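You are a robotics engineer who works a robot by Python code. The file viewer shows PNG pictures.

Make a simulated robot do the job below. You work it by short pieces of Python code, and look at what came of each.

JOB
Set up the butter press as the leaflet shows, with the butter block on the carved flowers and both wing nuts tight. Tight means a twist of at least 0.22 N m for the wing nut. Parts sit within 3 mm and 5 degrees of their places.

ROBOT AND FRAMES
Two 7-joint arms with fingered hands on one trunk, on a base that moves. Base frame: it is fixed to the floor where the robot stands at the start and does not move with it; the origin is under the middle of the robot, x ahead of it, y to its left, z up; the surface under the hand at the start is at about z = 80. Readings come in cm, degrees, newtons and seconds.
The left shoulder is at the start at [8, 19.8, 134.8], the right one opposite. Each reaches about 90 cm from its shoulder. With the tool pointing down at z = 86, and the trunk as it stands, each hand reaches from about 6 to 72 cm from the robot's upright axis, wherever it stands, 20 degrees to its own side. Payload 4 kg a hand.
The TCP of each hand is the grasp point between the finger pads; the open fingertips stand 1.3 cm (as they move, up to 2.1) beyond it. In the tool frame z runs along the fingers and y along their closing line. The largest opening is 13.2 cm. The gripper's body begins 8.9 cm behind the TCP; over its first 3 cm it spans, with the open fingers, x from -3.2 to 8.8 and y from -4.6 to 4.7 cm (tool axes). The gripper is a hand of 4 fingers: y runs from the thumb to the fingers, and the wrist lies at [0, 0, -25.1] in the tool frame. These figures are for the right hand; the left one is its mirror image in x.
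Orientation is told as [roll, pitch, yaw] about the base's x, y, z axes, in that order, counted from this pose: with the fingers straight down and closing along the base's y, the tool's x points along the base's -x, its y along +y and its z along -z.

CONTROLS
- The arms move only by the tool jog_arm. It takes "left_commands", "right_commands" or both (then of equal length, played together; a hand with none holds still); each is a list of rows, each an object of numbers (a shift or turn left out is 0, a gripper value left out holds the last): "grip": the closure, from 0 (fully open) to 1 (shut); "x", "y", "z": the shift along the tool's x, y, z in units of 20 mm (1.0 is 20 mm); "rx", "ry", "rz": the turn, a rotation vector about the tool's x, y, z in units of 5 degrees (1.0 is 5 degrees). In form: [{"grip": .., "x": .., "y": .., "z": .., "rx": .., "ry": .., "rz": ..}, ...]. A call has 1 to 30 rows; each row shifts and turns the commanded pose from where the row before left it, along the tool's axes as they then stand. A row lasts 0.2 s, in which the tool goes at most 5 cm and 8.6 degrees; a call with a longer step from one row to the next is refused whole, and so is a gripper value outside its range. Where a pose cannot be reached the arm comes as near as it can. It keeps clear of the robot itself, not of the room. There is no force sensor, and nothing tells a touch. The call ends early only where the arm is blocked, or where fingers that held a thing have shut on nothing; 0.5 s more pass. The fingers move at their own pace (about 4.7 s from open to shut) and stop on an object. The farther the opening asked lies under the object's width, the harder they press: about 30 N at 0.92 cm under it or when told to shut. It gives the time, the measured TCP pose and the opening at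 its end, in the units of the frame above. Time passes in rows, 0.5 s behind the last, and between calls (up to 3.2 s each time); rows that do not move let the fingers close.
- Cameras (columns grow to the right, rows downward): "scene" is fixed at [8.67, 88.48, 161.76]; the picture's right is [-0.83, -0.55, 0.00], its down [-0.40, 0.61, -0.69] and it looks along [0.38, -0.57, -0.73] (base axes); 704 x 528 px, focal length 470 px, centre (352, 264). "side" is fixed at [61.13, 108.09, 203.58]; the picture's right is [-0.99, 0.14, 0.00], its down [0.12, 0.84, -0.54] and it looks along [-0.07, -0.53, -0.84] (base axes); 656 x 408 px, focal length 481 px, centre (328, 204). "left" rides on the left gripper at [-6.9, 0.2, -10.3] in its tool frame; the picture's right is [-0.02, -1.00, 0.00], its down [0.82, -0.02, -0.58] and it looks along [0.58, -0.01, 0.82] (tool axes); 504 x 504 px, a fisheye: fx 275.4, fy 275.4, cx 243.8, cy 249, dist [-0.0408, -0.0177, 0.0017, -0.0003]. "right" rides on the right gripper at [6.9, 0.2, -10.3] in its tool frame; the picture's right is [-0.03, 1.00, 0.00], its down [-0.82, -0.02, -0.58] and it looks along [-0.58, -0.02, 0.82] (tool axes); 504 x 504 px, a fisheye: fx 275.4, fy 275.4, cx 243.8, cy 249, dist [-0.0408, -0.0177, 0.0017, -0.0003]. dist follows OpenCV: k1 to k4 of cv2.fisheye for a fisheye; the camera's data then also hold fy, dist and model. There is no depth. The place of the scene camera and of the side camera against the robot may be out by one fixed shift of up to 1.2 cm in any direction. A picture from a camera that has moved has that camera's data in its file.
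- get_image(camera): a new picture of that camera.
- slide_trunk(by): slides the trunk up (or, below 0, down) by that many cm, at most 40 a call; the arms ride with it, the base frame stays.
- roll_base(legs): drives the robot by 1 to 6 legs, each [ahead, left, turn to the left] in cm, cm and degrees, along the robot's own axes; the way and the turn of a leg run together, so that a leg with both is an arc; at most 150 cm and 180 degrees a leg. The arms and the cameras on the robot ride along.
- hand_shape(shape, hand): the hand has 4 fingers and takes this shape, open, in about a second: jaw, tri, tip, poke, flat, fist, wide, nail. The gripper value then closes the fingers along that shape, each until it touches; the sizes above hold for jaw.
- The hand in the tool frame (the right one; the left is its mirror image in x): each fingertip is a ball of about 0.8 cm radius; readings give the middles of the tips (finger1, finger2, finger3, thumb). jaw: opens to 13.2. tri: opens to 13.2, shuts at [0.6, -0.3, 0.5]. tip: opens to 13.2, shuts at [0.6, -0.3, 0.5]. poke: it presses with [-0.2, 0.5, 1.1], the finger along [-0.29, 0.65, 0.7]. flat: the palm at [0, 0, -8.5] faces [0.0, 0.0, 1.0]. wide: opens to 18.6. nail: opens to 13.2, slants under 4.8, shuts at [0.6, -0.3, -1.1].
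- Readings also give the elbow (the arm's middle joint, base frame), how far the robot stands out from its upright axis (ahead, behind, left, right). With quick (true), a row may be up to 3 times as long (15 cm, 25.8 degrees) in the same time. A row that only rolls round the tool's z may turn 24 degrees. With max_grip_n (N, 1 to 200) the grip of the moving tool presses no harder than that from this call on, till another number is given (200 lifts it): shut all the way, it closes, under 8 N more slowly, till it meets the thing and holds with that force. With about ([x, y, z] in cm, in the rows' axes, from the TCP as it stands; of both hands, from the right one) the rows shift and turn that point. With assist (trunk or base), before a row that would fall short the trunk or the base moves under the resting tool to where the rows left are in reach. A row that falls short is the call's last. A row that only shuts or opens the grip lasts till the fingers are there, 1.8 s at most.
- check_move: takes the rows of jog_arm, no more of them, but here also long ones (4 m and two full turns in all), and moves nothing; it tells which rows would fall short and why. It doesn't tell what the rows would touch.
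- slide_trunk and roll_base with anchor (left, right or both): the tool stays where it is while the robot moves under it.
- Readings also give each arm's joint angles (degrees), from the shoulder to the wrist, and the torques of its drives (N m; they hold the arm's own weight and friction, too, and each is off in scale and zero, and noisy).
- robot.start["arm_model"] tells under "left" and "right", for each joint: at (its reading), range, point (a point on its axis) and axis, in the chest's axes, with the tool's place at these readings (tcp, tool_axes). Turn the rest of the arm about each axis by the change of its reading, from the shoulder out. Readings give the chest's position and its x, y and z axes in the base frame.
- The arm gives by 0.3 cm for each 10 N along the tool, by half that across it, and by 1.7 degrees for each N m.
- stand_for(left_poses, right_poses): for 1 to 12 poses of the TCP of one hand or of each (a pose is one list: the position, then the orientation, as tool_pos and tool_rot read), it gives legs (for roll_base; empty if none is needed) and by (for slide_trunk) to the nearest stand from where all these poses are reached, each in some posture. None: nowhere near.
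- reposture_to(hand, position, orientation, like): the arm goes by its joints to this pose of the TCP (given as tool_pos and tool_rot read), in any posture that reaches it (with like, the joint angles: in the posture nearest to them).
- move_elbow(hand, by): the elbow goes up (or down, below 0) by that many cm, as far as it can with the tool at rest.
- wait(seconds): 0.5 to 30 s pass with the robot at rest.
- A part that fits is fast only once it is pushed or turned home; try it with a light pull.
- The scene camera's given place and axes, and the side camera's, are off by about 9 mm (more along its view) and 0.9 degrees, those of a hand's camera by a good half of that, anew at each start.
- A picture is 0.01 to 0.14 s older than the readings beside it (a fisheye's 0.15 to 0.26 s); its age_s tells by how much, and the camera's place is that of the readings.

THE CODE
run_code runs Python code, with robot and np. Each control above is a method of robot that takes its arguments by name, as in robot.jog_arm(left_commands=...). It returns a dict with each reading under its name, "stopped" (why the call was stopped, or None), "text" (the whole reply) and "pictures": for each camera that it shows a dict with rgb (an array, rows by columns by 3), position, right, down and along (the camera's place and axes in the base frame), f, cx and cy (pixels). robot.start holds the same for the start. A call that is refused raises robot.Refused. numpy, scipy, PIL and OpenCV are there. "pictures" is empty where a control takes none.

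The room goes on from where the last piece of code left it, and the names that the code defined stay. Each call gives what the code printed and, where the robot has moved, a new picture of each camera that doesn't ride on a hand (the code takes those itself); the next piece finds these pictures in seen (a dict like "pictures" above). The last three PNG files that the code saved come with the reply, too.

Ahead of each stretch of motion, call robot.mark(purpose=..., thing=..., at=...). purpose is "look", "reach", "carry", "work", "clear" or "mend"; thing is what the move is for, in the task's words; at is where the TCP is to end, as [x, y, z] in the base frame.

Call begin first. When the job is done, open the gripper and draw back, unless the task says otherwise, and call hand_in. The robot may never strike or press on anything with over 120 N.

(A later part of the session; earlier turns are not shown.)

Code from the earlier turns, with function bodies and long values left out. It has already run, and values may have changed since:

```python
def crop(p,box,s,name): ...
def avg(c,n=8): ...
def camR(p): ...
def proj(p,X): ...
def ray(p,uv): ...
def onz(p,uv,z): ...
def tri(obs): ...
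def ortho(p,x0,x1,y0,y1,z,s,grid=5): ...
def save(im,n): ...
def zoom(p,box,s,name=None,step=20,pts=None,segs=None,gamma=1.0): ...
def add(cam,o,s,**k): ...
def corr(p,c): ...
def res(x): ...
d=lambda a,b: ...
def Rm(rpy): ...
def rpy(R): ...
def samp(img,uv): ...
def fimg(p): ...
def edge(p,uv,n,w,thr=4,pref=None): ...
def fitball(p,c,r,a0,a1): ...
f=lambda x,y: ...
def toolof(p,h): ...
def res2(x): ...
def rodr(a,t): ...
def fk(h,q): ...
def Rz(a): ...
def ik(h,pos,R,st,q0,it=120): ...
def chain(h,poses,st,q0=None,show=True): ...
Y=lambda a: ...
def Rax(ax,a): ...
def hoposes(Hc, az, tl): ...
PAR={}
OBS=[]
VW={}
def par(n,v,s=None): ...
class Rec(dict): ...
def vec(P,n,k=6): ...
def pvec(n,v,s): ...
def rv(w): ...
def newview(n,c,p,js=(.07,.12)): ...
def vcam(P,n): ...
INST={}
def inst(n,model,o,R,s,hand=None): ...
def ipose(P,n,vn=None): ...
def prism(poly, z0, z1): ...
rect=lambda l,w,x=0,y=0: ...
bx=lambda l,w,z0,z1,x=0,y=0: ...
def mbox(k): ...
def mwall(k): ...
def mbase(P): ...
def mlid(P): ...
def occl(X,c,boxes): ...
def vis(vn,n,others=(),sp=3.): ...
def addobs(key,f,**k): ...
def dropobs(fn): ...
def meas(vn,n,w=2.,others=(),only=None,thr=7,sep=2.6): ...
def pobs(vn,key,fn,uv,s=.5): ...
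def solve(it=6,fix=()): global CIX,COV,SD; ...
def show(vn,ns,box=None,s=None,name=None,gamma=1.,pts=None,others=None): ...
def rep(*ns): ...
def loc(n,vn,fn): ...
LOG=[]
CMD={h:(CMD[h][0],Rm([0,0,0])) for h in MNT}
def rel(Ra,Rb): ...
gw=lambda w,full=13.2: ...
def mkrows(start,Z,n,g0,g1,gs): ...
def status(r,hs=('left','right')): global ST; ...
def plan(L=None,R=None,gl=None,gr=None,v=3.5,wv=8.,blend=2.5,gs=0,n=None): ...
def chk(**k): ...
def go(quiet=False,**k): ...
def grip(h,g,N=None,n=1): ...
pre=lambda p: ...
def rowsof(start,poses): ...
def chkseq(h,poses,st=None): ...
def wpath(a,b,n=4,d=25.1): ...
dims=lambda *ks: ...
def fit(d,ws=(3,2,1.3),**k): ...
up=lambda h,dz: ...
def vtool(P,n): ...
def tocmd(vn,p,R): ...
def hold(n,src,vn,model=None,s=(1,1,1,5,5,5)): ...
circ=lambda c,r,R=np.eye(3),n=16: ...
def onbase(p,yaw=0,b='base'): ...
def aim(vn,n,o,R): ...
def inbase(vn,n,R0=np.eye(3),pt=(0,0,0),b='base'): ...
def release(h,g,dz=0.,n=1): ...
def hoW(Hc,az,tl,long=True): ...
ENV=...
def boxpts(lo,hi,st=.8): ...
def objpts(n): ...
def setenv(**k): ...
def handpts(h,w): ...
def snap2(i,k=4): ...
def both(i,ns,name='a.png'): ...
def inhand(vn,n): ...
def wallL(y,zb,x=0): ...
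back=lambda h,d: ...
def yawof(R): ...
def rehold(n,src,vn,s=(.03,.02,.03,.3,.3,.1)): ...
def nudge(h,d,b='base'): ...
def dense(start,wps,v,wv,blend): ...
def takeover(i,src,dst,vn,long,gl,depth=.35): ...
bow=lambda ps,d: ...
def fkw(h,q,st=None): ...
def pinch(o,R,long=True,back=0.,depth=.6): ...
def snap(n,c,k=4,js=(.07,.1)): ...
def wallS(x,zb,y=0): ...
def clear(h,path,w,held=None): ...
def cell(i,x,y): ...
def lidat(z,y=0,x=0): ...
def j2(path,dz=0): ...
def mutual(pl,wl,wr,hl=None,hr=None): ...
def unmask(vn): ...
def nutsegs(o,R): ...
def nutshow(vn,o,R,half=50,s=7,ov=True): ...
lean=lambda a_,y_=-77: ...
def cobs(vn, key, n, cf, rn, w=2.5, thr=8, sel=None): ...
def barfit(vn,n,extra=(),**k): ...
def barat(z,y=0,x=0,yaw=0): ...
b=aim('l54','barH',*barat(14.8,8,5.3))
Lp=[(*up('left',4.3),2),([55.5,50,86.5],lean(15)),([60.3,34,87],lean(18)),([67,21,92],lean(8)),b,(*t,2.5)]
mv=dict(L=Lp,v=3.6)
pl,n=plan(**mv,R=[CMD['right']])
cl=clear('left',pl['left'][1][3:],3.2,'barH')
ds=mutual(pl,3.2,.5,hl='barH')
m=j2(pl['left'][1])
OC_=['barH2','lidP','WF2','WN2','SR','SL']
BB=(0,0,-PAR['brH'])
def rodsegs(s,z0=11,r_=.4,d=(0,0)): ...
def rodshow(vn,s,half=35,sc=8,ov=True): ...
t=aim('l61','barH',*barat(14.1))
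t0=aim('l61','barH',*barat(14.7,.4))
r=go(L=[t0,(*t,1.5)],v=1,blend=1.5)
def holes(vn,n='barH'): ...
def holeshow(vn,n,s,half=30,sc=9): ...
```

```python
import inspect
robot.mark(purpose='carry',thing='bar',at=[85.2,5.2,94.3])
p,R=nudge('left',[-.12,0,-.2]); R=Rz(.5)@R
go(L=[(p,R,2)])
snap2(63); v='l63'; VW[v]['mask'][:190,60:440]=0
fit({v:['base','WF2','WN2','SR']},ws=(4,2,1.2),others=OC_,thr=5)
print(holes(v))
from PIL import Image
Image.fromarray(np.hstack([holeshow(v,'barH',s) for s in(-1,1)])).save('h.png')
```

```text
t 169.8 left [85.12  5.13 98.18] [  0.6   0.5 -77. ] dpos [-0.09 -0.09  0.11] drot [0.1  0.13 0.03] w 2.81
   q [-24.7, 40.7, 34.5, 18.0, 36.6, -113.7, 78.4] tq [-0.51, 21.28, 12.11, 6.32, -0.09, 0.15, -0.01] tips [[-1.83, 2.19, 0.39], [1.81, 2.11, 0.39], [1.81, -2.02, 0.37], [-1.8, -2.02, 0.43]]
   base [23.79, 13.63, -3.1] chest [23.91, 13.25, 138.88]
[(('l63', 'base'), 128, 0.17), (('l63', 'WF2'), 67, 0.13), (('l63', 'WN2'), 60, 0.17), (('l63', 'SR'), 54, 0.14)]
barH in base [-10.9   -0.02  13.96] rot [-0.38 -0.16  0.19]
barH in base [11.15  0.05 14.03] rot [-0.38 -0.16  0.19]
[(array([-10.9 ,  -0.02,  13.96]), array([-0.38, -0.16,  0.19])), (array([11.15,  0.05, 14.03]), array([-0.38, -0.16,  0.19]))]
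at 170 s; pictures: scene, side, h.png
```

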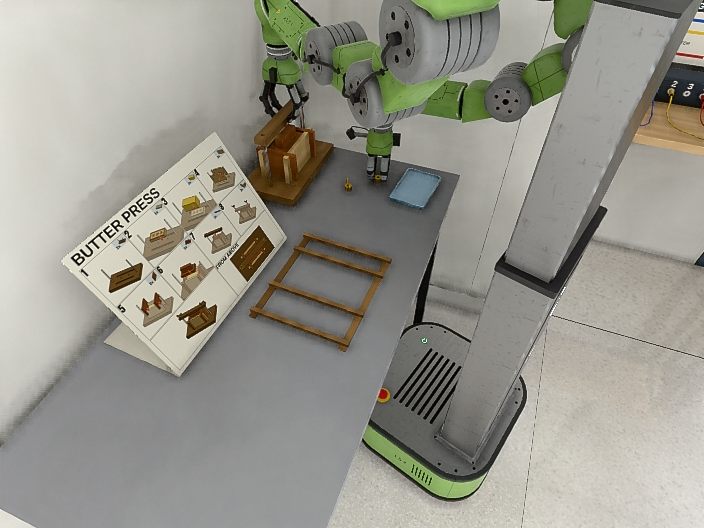

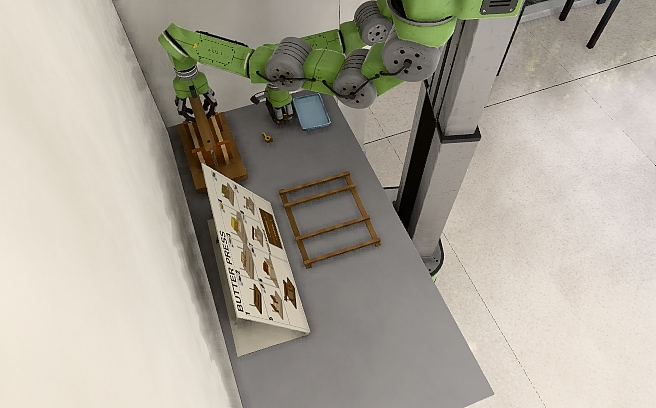

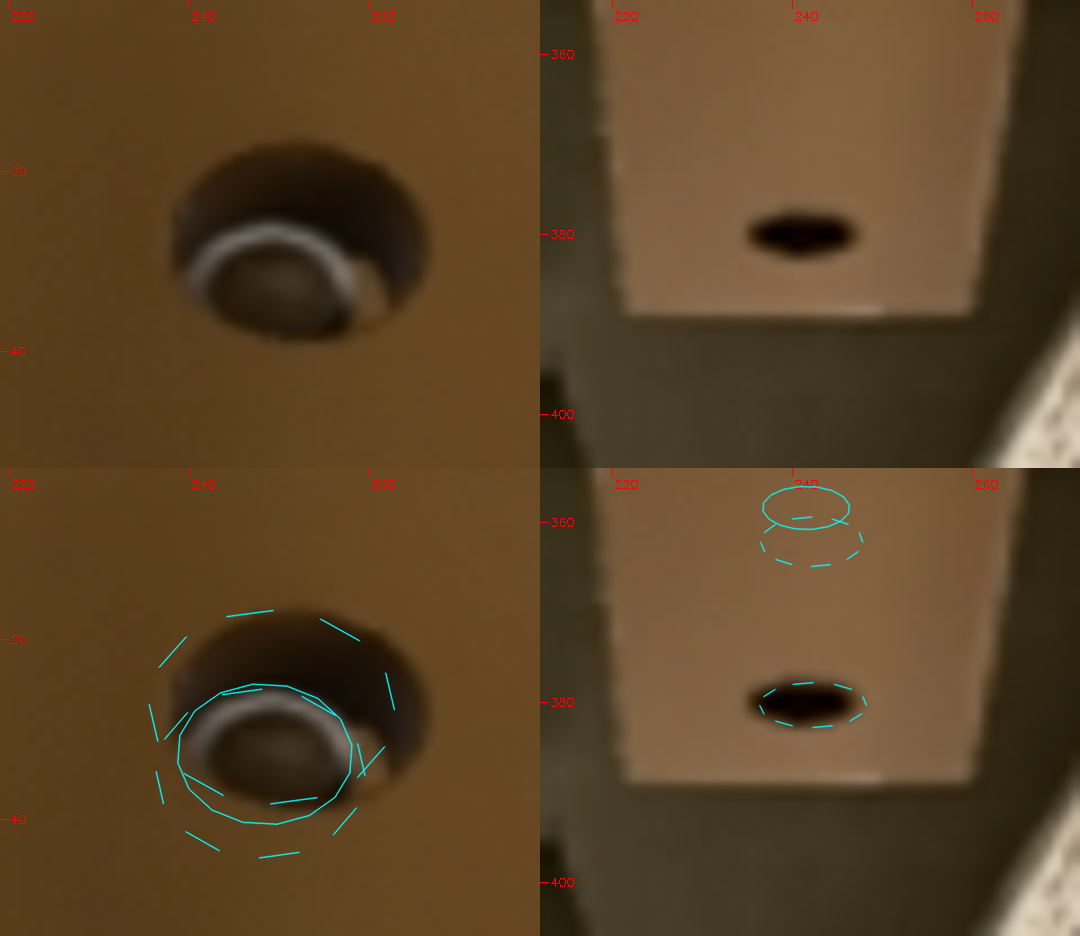

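```python
p,R=nudge('left',[-.11,-.02,-.16]); R=Rz(.28)@R
go(L=[(p,R,2)])
snap2(64); v='l64'; VW[v]['mask'][:190,60:440]=0
fit({v:['base','WF2','WN2','SR']},ws=(4,2,1.2),others=OC_,thr=5)
print(holes(v))
Image.fromarray(np.hstack([holeshow(v,'barH',s) for s in(-1,1)])).save('h.png')
```

```text
t 171.2 left [85.18  5.04 97.9 ] [  0.6   0.4 -77. ] dpos [-0.07 -0.08 -0.01] drot [0.09 0.03 0.31] w 2.81
   q [-24.8, 41.2, 33.7, 17.9, 36.3, -113.1, 78.2] tq [-0.8, 20.51, 12.55, 6.84, 0.06, 0.0, 0.04] tips [[-1.83, 2.19, 0.39], [1.81, 2.11, 0.39], [1.81, -2.02, 0.37], [-1.8, -2.02, 0.43]]
   base [23.79, 13.63, -3.1] chest [23.92, 13.25, 138.88]
[(('l64', 'base'), 127, 0.15), (('l64', 'WF2'), 69, 0.1), (('l64', 'WN2'), 59, 0.17), (('l64', 'SR'), 57, 0.15)]
barH in base [-11.04  -0.03  13.82] rot [-0.46 -0.1   0.22]
barH in base [11.01  0.05 13.86] rot [-0.46 -0.1   0.22]
[(array([-11.04,  -0.03,  13.82]), array([-0.46, -0.1 ,  0.22])), (array([11.01,  0.05, 13.86]), array([-0.46, -0.1 ,  0.22]))]
at 171 s; pictures: scene, side, h.png
```

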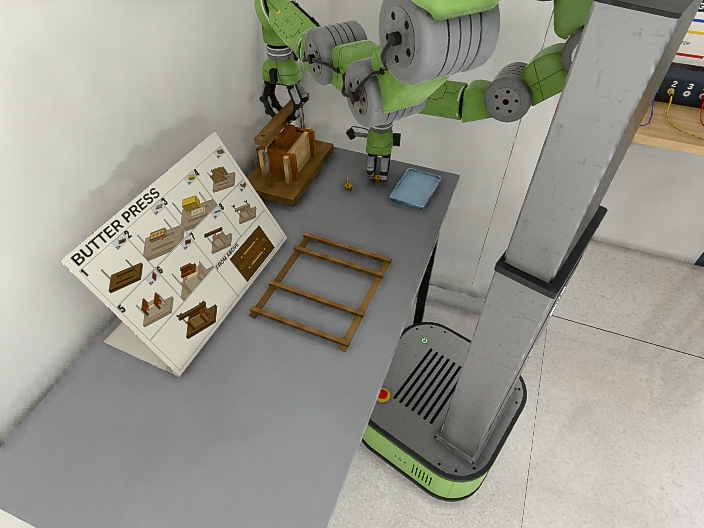

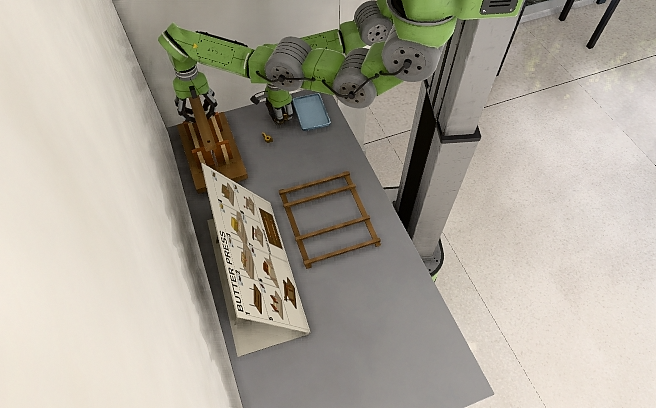

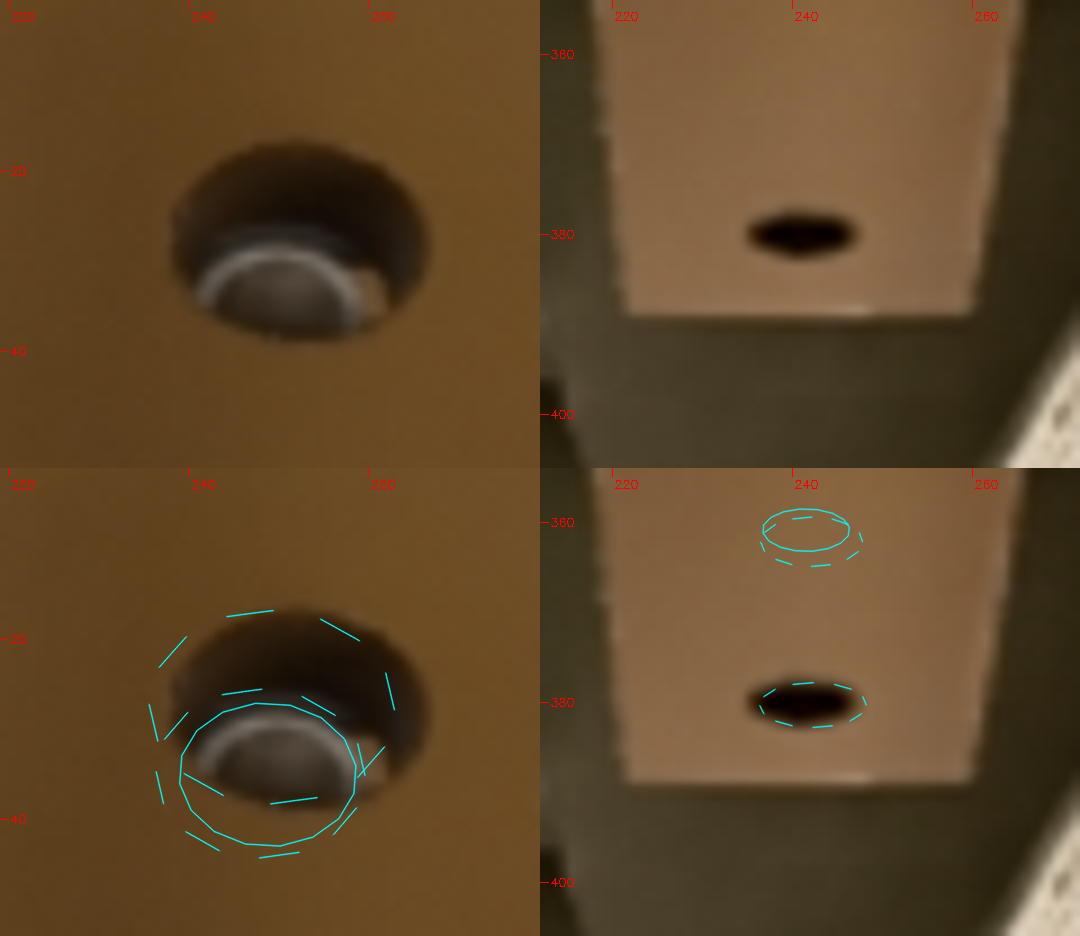

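```python
p,R=nudge('left',[0,-.01,-.8]); R=Rz(.12)@R
go(L=[(p,R,4)])
snap2(65); v='l65'; VW[v]['mask'][:190,60:440]=0
fit({v:['base','WF2','WN2','SR']},ws=(4,2,1.2),others=OC_,thr=5)
print(holes(v))
Image.fromarray(np.hstack([holeshow(v,'barH',s) for s in(-1,1)])).save('h.png')
```

```text
t 172.9 left [85.13  5.03 97.1 ] [  0.6   0.5 -76.5] dpos [-0.13 -0.09 -0.01] drot [ 0.1   0.13 -0.07] w 2.81
   q [-24.9, 41.5, 32.3, 17.9, 35.5, -111.7, 78.0] tq [-0.68, 20.94, 12.86, 6.92, 0.18, 0.3, -0.02] tips [[-1.83, 2.19, 0.39], [1.81, 2.11, 0.39], [1.81, -2.02, 0.37], [-1.8, -2.02, 0.43]]
   base [23.79, 13.63, -3.1] chest [23.9, 13.25, 138.88]
[(('l65', 'base'), 123, 0.11), (('l65', 'WF2'), 81, 0.11), (('l65', 'WN2'), 62, 0.11), (('l65', 'SR'), 62, 0.13)]
barH in base [-11.06  -0.07  13.05] rot [-0.36 -0.15  0.73]
barH in base [10.98  0.22 13.11] rot [-0.36 -0.15  0.73]
[(array([-11.06,  -0.07,  13.05]), array([-0.36, -0.15,  0.73])), (array([10.98,  0.22, 13.11]), array([-0.36, -0.15,  0.73]))]
at 173 s; pictures: scene, side, h.png
```

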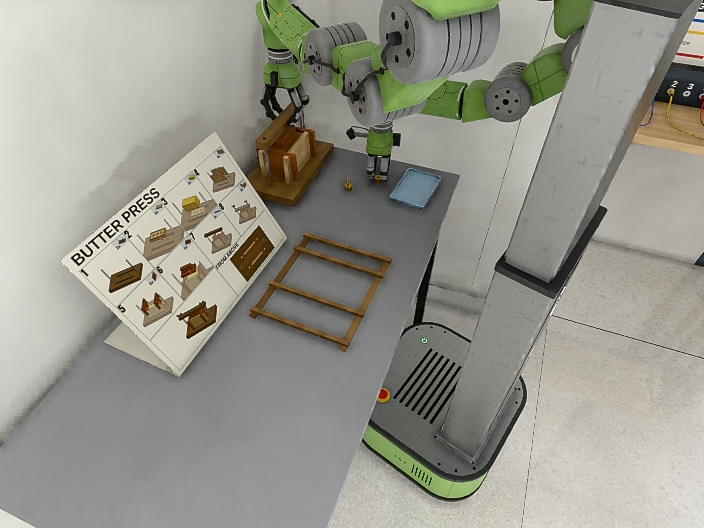

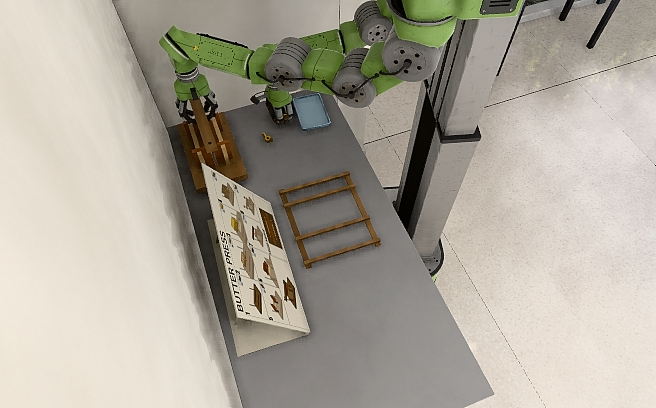

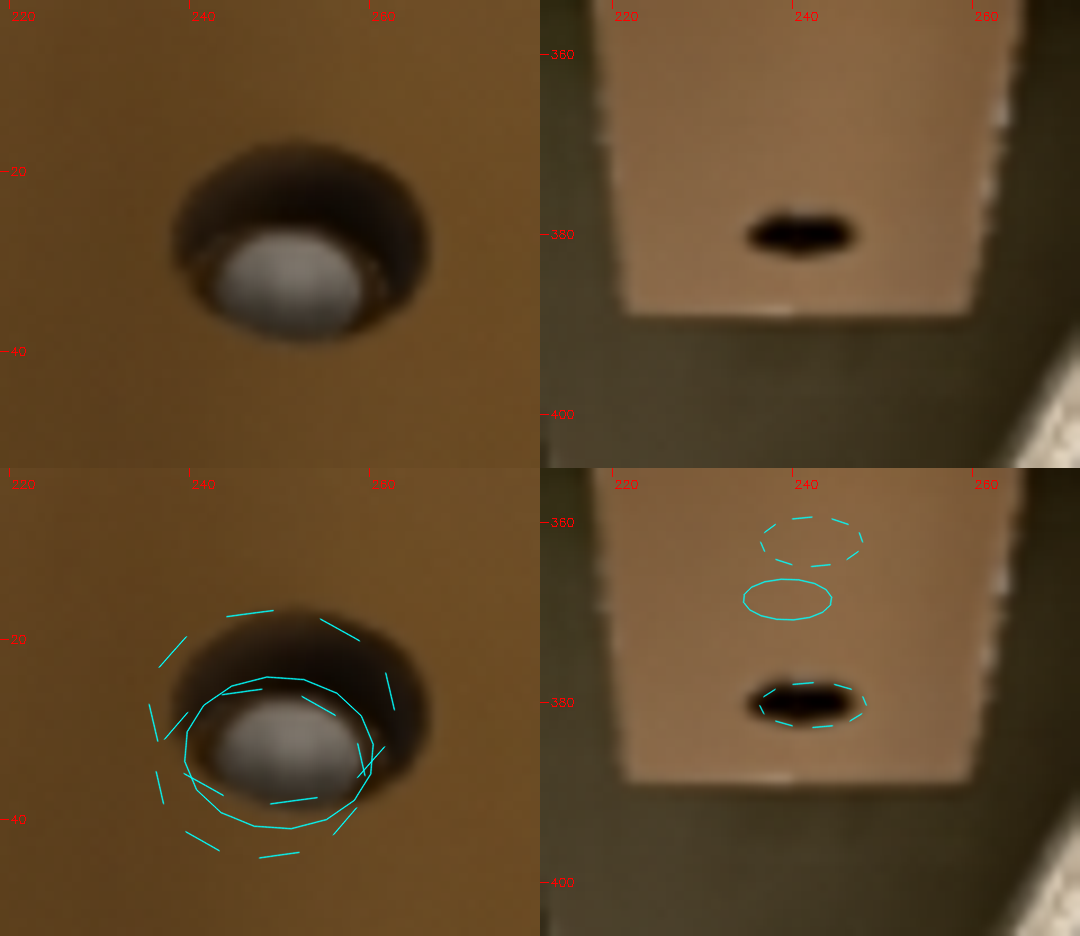

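```python
p,R=nudge('left',[.03,-.07,-1.4]); R=Rz(-.35)@R
go(L=[(CMD['left'][0]+(p-CMD['left'][0])*[1,1,.2],R,1),(p,R,4)],blend=.1)
snap2(66); v='l66'; VW[v]['mask'][:190,60:440]=0
fit({v:['base','WF2','WN2','SR']},ws=(4,2,1.2),others=OC_,thr=5)
print(holes(v))
Image.fromarray(np.hstack([holeshow(v,'barH',s) for s in(-1,1)])).save('h.png')
```

```text
t 174.5 left [85.21  5.03 95.72] [  0.5   0.7 -76.9] dpos [-0.11 -0.14  0.01] drot [ 0.2   0.33 -0.02] w 2.81
   q [-24.8, 42.7, 29.2, 17.9, 34.2, -109.0, 76.2] tq [-0.87, 21.07, 12.82, 6.97, 0.23, 0.29, 0.0] tips [[-1.83, 2.19, 0.39], [1.81, 2.11, 0.39], [1.81, -2.02, 0.37], [-1.8, -2.02, 0.43]]
   base [23.79, 13.64, -3.0] chest [23.89, 13.29, 138.88]
[(('l66', 'base'), 124, 0.15), (('l66', 'WF2'), 77, 0.13), (('l66', 'WN2'), 68, 0.11), (('l66', 'SR'), 76, 0.16)]
barH in base [-11.11  -0.05  11.57] rot [-0.33 -0.25  0.29]
barH in base [10.93  0.06 11.67] rot [-0.33 -0.25  0.29]
[(array([-11.11,  -0.05,  11.57]), array([-0.33, -0.25,  0.29])), (array([10.93,  0.06, 11.67]), array([-0.33, -0.25,  0.29]))]
at 175 s; pictures: scene, side, h.png
```

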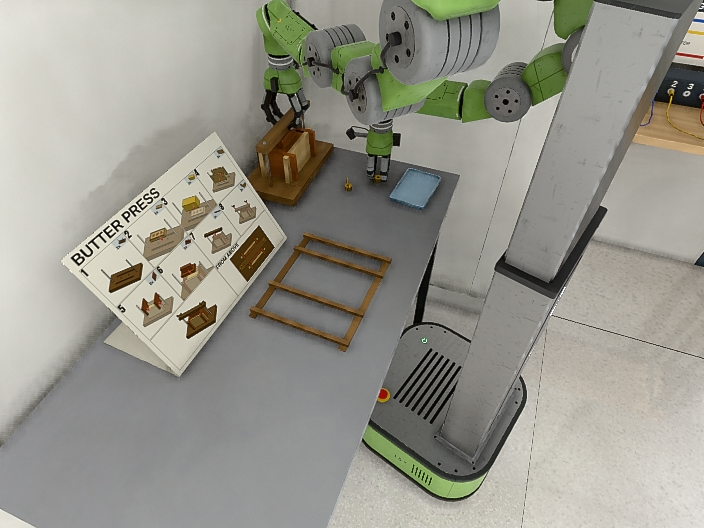

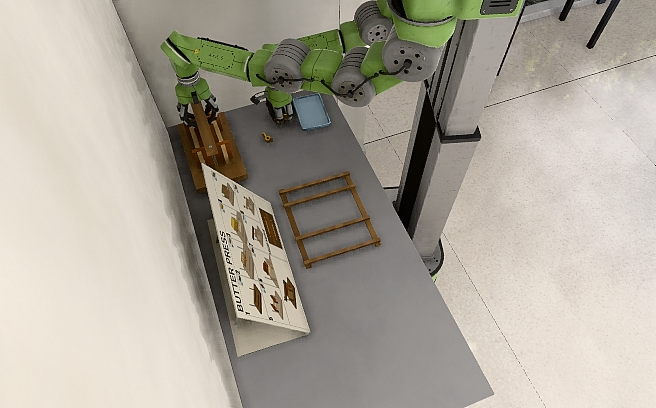

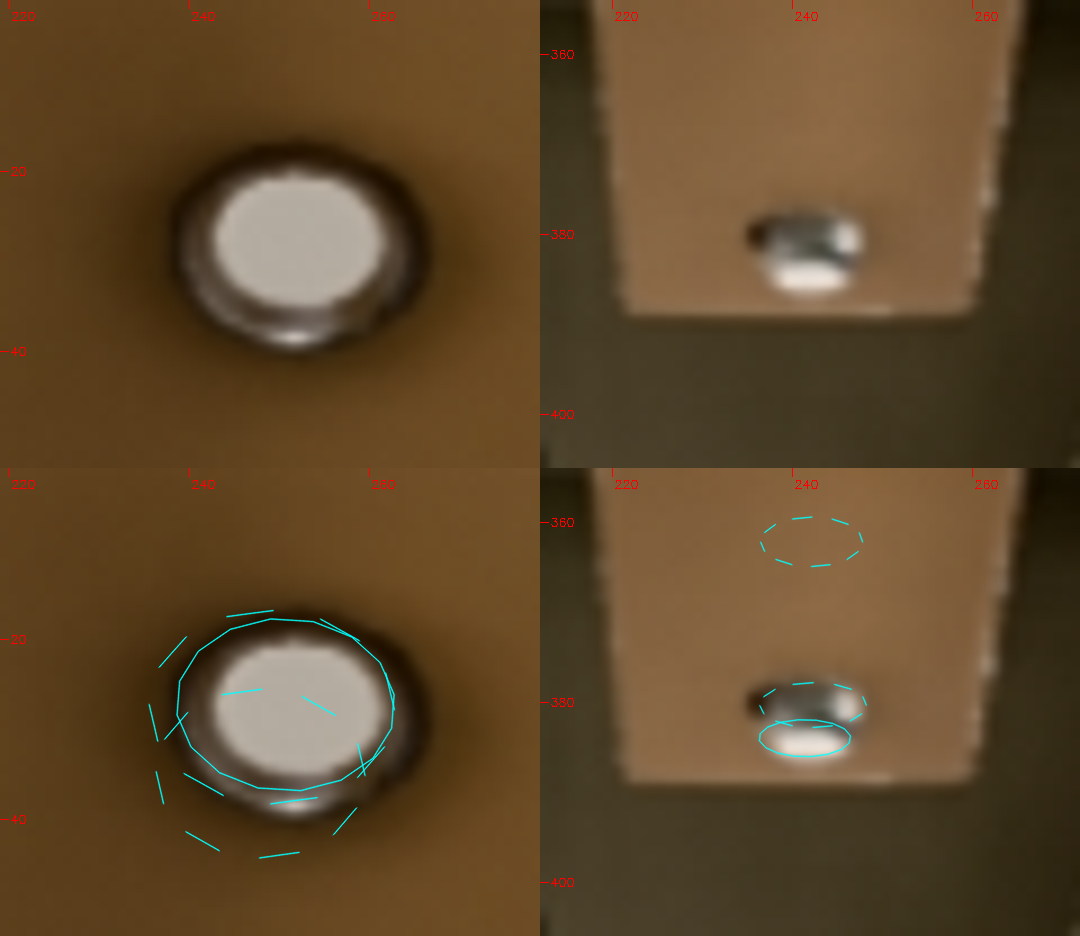

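```python
p,R=nudge('left',[.07,.02,-1.42])
go(L=[(p,R,4)])
snap2(67); v='l67'; VW[v]['mask'][:190,60:440]=0
fit({v:['base','WF2','WN2','SR']},ws=(4,2,1.2),others=OC_,thr=5)
print(holes(v))
Image.fromarray(np.hstack([holeshow(v,'barH',s) for s in(-1,1)])).save('h.png')
Image.fromarray(VW[v]['rgb'].astype(np.uint8) if 'rgb' in VW[v] else vcam(PAR,v)['rgb'].astype(np.uint8)).resize((1008,1008)).save('l.png')
```

```text
t 176.0 left [85.21  5.24 94.73] [  0.8   0.9 -77. ] dpos [-0.08  0.01  0.44] drot [-0.11  0.53  0.08] w 2.82
   q [-24.8, 43.5, 27.0, 17.9, 32.8, -106.9, 75.2] tq [0.0, 17.55, 9.32, 4.5, 0.26, 0.54, 0.01] tips [[-1.83, 2.19, 0.39], [1.81, 2.11, 0.39], [1.81, -2.02, 0.37], [-1.83, -1.98, 0.45]]
   base [23.79, 13.63, -3.1] chest [23.91, 13.08, 138.87]
[(('l67', 'base'), 132, 0.13), (('l67', 'WF2'), 80, 0.13), (('l67', 'WN2'), 77, 0.08), (('l67', 'SR'), 90, 0.24)]
barH in base [-11.03  -0.1   10.53] rot [-0.58 -0.41  0.29]
barH in base [11.01  0.01 10.69] rot [-0.58 -0.41  0.29]
[(array([-11.03,  -0.1 ,  10.53]), array([-0.58, -0.41,  0.29])), (array([11.01,  0.01, 10.69]), array([-0.58, -0.41,  0.29]))]
at 176 s; pictures: scene, side, h.png, l.png
```

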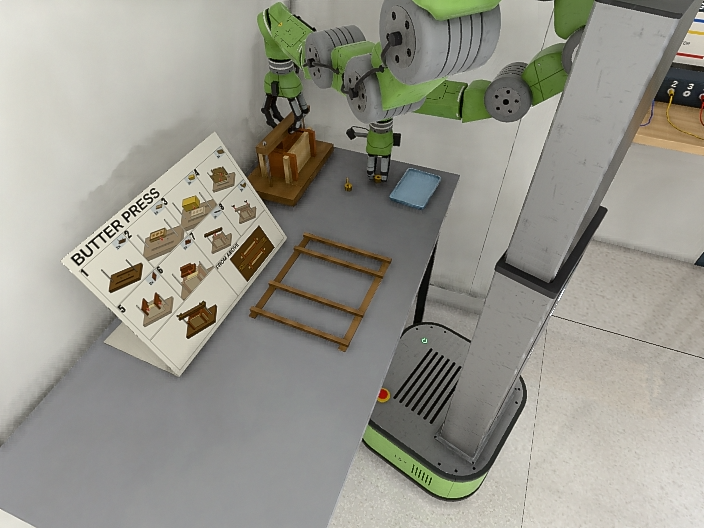

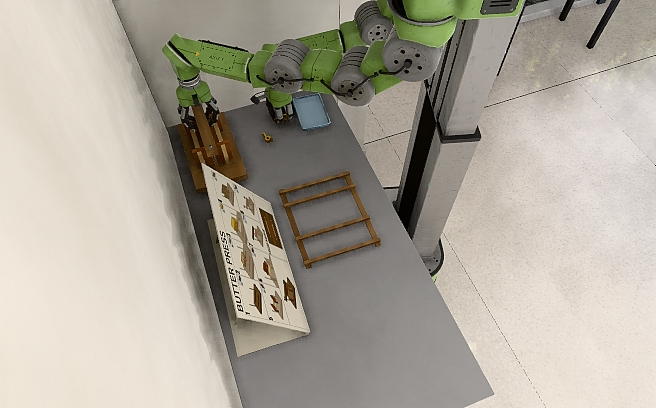

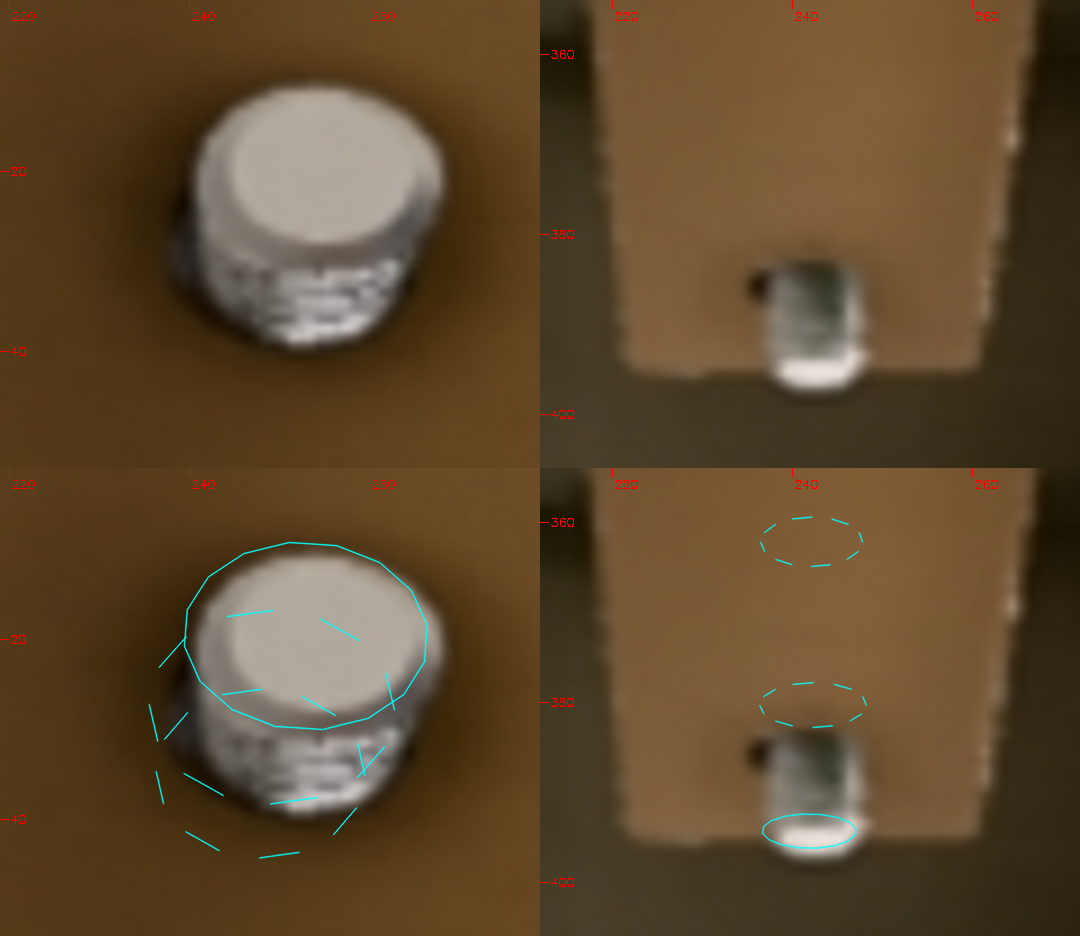

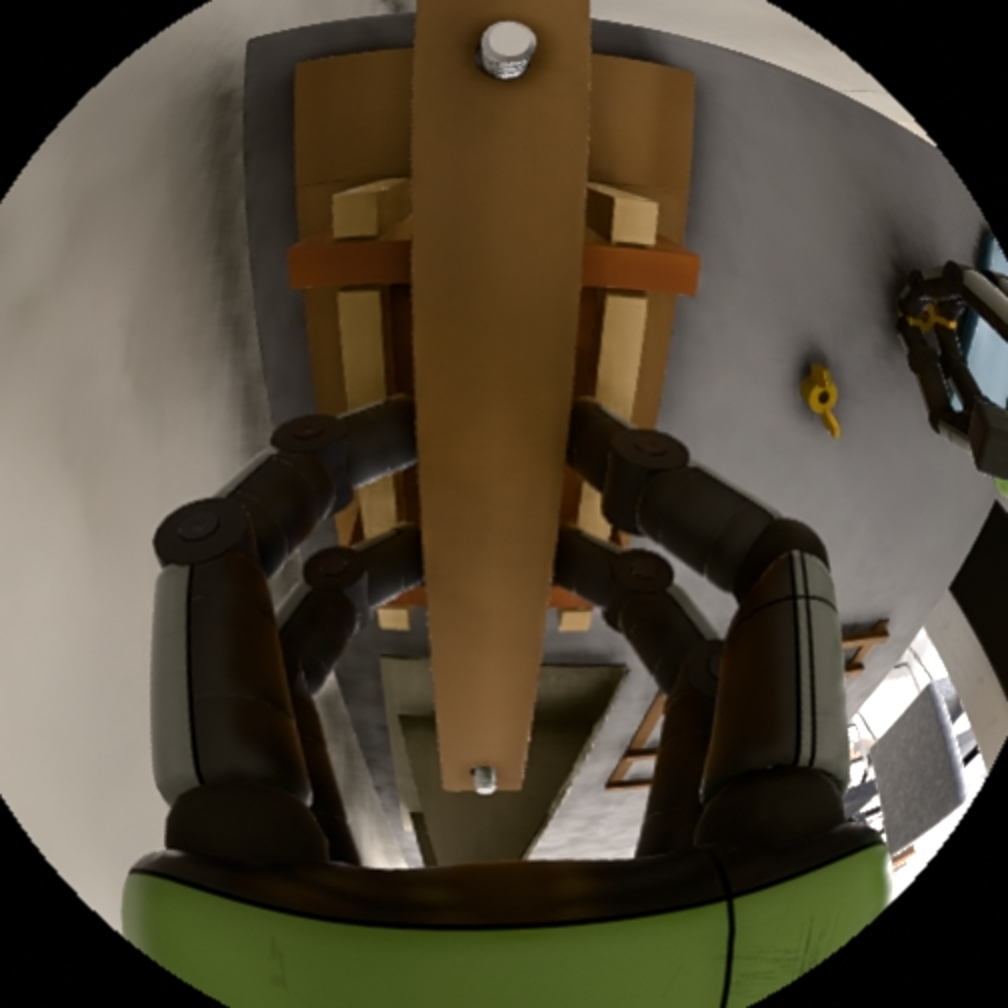

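```python
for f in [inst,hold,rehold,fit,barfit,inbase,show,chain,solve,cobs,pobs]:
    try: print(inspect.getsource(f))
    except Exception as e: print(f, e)
print({k:np.round(PAR[k],3) for k in PAR if np.ndim(PAR[k])==0})
```

```text
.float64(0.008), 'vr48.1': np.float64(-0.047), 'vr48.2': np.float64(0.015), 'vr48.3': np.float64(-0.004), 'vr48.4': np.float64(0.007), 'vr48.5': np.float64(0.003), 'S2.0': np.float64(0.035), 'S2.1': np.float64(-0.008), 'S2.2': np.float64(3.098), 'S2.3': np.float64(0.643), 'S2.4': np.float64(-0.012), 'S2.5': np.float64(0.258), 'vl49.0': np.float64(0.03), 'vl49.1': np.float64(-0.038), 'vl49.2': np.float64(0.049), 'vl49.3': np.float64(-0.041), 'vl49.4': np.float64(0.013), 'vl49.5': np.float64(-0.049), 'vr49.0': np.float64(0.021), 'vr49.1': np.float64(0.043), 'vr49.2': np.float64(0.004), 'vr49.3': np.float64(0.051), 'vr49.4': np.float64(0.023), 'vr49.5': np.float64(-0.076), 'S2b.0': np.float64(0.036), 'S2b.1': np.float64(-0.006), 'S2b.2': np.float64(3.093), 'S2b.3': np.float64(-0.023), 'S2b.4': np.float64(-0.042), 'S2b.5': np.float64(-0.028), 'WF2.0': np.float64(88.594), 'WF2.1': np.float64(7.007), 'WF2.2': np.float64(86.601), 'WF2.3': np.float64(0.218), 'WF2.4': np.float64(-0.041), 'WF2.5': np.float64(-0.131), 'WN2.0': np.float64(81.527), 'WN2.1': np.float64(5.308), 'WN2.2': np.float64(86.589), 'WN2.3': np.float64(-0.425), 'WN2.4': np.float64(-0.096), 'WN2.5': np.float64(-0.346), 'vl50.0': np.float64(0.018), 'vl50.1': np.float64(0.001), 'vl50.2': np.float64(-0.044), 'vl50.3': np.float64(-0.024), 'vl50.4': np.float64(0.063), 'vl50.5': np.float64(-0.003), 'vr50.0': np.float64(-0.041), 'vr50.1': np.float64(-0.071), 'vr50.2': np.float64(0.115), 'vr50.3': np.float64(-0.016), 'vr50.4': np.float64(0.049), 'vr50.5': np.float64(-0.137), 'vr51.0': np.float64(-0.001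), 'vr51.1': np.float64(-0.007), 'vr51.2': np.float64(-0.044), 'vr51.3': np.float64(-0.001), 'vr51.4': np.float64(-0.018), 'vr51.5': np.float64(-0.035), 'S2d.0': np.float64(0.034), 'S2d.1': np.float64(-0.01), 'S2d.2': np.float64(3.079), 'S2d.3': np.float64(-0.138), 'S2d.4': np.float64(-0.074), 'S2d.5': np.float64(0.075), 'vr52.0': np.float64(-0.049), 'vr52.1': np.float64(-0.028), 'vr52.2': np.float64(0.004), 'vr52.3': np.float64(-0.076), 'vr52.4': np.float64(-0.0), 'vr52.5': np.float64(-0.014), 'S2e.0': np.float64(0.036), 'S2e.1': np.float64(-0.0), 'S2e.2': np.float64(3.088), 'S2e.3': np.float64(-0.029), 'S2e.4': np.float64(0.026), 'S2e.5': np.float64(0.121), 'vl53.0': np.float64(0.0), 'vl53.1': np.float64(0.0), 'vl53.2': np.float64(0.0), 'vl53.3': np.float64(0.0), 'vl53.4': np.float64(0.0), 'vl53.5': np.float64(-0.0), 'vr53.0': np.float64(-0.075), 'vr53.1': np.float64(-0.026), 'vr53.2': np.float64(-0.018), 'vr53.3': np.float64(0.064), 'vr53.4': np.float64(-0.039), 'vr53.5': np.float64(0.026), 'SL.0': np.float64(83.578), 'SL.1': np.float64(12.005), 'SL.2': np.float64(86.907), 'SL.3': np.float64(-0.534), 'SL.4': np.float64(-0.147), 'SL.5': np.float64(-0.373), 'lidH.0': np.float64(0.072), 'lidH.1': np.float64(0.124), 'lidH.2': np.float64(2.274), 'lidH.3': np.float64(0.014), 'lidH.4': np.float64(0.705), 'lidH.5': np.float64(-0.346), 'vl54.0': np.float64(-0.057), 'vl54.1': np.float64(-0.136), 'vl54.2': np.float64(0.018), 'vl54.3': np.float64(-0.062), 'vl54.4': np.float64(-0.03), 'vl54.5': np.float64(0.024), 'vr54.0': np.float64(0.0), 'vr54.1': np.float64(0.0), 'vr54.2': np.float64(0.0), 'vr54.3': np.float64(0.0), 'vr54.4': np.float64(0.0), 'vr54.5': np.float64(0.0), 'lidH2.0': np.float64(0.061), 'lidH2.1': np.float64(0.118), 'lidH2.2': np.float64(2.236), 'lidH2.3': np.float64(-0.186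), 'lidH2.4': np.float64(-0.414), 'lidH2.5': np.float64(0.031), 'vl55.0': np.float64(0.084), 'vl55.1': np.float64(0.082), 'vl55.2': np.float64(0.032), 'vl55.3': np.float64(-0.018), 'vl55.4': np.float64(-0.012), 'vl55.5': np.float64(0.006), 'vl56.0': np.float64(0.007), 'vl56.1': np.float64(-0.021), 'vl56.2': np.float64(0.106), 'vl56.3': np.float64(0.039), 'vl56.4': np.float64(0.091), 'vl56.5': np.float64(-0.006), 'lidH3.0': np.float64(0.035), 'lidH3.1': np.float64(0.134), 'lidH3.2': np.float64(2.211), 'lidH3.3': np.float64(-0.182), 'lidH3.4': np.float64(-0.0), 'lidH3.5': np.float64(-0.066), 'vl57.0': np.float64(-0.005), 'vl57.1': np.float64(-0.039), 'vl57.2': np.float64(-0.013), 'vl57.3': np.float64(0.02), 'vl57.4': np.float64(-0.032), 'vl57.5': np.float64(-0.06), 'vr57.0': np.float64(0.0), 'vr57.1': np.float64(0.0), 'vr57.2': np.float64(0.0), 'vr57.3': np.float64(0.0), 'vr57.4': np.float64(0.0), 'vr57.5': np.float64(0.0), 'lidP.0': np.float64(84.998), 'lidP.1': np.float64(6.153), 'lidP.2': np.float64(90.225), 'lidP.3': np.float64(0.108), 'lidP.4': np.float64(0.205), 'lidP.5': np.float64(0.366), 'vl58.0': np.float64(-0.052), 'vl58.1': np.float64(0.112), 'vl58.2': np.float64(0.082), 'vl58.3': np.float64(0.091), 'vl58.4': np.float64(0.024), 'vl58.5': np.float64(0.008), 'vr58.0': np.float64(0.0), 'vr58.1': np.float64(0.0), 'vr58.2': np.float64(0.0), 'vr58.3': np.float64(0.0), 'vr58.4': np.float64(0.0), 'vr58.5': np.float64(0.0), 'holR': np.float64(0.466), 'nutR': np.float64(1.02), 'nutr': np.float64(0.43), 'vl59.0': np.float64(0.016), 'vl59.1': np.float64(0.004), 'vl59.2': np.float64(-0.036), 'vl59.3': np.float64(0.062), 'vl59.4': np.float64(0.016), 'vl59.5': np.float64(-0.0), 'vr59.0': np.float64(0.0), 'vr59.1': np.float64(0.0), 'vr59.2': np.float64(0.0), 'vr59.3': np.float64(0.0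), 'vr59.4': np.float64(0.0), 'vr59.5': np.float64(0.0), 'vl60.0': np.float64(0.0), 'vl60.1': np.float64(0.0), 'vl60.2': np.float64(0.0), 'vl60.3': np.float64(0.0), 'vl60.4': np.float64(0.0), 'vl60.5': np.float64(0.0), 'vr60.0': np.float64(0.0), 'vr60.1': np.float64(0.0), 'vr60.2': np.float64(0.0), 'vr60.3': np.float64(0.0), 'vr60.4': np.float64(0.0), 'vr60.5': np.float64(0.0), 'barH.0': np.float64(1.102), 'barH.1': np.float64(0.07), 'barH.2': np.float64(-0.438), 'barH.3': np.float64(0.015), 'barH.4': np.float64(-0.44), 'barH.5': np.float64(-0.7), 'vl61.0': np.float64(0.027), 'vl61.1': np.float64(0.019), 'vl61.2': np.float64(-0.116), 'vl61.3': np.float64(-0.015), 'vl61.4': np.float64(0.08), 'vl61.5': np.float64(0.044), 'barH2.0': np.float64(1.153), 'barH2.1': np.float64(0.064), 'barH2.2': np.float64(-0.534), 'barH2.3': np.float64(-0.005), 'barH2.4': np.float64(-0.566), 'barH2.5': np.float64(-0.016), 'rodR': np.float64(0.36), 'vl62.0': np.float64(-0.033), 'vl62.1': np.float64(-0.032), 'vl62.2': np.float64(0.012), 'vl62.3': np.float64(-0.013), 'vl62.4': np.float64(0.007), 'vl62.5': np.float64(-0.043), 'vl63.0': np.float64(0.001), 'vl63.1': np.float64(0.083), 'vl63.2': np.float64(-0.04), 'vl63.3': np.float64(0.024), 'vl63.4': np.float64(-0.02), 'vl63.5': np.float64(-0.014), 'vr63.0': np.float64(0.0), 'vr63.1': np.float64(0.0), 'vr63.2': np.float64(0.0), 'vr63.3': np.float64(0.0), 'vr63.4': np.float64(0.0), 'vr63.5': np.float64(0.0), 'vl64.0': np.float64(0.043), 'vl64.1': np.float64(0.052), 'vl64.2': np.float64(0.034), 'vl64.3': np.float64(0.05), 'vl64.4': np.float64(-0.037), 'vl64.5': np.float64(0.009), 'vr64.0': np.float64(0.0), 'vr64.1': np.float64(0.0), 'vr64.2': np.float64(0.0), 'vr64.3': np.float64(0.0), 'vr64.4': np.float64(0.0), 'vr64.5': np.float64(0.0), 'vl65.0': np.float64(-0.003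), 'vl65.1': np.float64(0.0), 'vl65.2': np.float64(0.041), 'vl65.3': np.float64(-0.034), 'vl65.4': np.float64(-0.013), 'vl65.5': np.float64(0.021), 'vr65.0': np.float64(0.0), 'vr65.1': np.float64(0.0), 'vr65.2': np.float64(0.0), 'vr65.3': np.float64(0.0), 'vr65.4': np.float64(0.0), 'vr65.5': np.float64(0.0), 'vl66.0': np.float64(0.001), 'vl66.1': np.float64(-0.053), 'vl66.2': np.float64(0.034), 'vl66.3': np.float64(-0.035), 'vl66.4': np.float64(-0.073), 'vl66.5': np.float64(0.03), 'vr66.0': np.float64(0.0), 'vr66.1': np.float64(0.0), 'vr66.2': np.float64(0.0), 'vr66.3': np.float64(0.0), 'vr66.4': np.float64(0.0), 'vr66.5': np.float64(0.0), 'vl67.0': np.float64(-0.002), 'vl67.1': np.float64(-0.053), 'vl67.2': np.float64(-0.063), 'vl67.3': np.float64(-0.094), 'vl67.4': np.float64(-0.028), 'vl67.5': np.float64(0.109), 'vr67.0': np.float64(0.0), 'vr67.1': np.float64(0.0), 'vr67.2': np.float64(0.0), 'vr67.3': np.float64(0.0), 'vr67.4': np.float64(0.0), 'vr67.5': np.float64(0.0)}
at 176 s; pictures: none, as the robot has not moved
```

```python
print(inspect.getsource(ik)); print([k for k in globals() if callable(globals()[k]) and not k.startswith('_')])
v='l67'
o,R=ipose(PAR,'barH',v)
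R2=R@Rax([0,1,0],-1.3); o2=o+[0,0,.28]
inst('barP',INST['barH']['m'],o2,R2,(1,1,1,5,5,5))
m0=VW[v]['mask'].copy(); VW[v]['mask'][:190,190:310]=1
OC2=['barP','lidP','WF2','WN2','SR','SL']
for w in(4,2,1.2):
    meas(v,'barP',w,others=['barP'],thr=5); solve()
print(holes(v,'barP'))
show(v,['barP'],(190,0,310,410),3,'l.png')
```

```text
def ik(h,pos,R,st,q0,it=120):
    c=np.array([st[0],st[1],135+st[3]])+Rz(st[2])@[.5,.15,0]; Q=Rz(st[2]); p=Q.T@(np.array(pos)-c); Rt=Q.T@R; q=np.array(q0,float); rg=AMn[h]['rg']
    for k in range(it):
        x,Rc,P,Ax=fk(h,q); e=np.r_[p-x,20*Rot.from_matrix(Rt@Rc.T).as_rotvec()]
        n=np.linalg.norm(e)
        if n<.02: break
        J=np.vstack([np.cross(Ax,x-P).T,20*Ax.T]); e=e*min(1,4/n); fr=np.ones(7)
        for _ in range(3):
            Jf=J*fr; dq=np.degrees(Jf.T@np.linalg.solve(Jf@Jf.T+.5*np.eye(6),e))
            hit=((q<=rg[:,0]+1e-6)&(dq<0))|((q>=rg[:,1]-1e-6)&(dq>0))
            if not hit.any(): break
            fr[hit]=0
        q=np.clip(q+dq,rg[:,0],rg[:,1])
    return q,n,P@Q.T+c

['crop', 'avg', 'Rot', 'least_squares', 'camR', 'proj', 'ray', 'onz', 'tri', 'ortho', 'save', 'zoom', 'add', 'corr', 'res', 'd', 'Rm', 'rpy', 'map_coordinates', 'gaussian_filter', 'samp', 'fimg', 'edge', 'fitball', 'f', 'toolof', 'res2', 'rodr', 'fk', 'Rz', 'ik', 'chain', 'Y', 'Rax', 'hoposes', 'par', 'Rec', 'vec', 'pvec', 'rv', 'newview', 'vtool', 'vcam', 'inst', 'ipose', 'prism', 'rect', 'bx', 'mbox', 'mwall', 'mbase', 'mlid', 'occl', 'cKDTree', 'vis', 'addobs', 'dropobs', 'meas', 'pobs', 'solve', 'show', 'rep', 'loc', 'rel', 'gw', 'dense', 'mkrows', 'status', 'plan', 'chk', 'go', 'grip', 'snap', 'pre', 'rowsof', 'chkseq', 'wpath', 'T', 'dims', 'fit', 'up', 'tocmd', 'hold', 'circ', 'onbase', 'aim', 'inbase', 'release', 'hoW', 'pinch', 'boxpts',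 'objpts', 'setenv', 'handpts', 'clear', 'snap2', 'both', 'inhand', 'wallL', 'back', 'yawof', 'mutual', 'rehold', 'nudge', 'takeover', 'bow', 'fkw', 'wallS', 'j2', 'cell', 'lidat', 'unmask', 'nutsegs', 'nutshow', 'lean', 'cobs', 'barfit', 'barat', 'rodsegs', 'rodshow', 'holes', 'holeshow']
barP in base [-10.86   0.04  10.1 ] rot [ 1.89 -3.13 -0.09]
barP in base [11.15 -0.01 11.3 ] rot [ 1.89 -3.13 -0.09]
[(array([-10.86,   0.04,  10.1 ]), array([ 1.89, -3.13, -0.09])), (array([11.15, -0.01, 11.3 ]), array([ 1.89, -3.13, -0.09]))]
at 176 s; pictures: l.png
```

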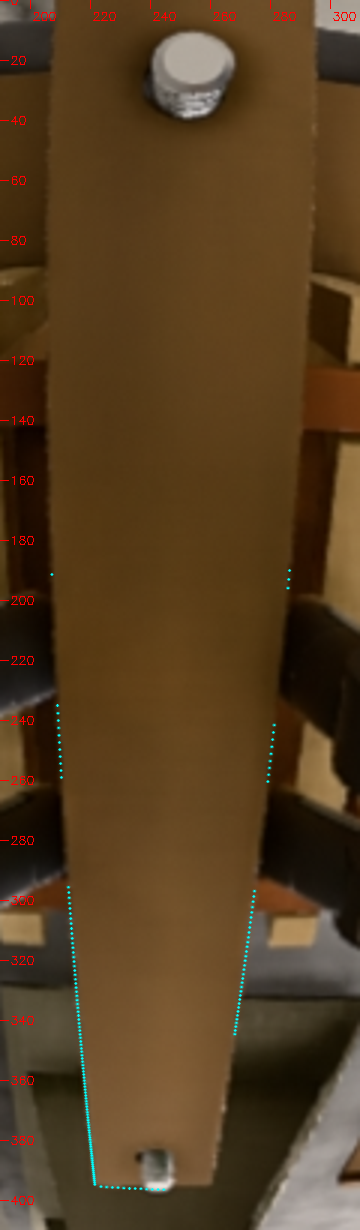

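```python
def wrench(h,r1,r0):
    q=np.array(r1[h+'_joint angles']); x,Rc,P,Ax=fk(h,q); J=np.vstack([np.cross(Ax,x-P).T/100,Ax.T]); dt=np.array(r1[h+'_joint torques'])-np.array(r0[h+'_joint torques'])
    W=1/np.array([.4,.4,.3,.2,.08,.1,.06]); w=np.linalg.lstsq(J.T*W[:,None],-dt*W,rcond=None)[0]; Q=Rz(r1['robot x, y, heading'][2]); Rb=ipose(PAR,'base')[1]
    return Q@w[:3]@Rb,Q@w[3:]@Rb
print('force on hand (base frame)',wrench('left',LOG[-1][0],LOG[-2][0]))
for vn in('l66','l67'):
    p=VW[vn]['p']; out=[]
    for row,l_,r_ in[(30,207,295),(60,206,294),(110,206,292),(160,206,289),(195,207,286),(245,209,281),(330,215,270),(370,219,264),(385,220,261)]:
        e,ok=edge(p,np.array([[l_,row+d] for d in range(-4,5)]+[[r_,row+d] for d in range(-4,5)],float),np.tile([1.,0],(18,1)),3,3)
        out.append((row,round(np.median(e[:9,0]),2),round(np.median(e[9:,0]),2),round(np.median(e[9:,0])-np.median(e[:9,0]),2)))
    print(vn,np.array(out))
```

```text
force on hand (base frame) (array([ 6.49,  9.57, 10.1 ]), array([-2.17,  1.45, -0.07]))
l66 [[ 30.   205.98 295.    89.02]
 [ 60.   205.08 294.    88.92]
 [110.   206.02 292.    85.98]
 [160.   205.86 290.3   84.44]
 [195.   207.06 286.95  79.9 ]
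 [245.   209.61 281.06  71.45]
 [330.   215.62 269.26  53.65]
 [370.   219.63 263.11  43.48]
 [385.   221.   260.99  40.  ]]
l67 [[ 30.   206.68 295.66  88.98]
 [ 60.   206.07 294.99  88.92]
 [110.   206.   292.58  86.58]
 [160.   206.44 289.14  82.7 ]
 [195.   207.39 286.36  78.96]
 [245.   209.61 281.07  71.46]
 [330.   215.45 271.11  55.66]
 [370.   218.91 265.35  46.45]
 [385.   220.52 262.45  41.94]]
at 176 s; pictures: none, as the robot has not moved
```

```python
VW['l67']['mask']=m0.copy()
dropobs(lambda k:k[1]=='barP')
for vn,n,ang,dz in(('l66','barQ',0,0),('l67','barP',-1.4,.28)):
    VW[vn]['mask'][:,195:305]=0; VW[vn]['mask'][197:240]=1; VW[vn]['mask'][258:298]=1
    o,R=ipose(PAR,'barH',vn); inst(n,INST['barH']['m'],o+[0,0,dz],R@Rax([0,1,0],ang),(.05,1,1,.3,5,5))
    for w in(4,2,1.2):
        meas(vn,n,w,others=[n],thr=4); solve()
    holes(vn,n); print([(o['key'],len(o['e']),round(float(np.median(np.abs(o['f'](PAR)))),2)) for o in OBS if 'e' in o and o['key'][0]==vn])
save(np.hstack([show('l66',['barQ'],(170,0,330,410),3),show('l67',['barP'],(170,0,330,410),3)]),'l.png')
save(np.hstack([zoom(seen['scene'],(235,80,335,210),6,gamma=.7),zoom(seen['side'],(160,70,260,200),6,gamma=.7)]),'s.png')
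```

```text
barQ in base [-11.18   0.05  11.58] rot [-0.27 -0.31 -0.27]
barQ in base [10.86 -0.05 11.7 ] rot [-0.27 -0.31 -0.27]
[(('l66', 'base'), 124, 0.14), (('l66', 'WF2'), 77, 0.13), (('l66', 'WN2'), 68, 0.11), (('l66', 'SR'), 76, 0.14), (('l66', 'barQ'), 216, 0.25)]
barP in base [-10.89   0.1   10.18] rot [ 3.88 -2.99  0.  ]
barP in base [11.12  0.06 11.33] rot [ 3.88 -2.99  0.  ]
[(('l67', 'base'), 132, 0.13), (('l67', 'WF2'), 80, 0.13), (('l67', 'WN2'), 77, 0.09), (('l67', 'SR'), 90, 0.24), (('l67', 'barP'), 219, 0.23)]
at 176 s; pictures: l.png, s.png
```

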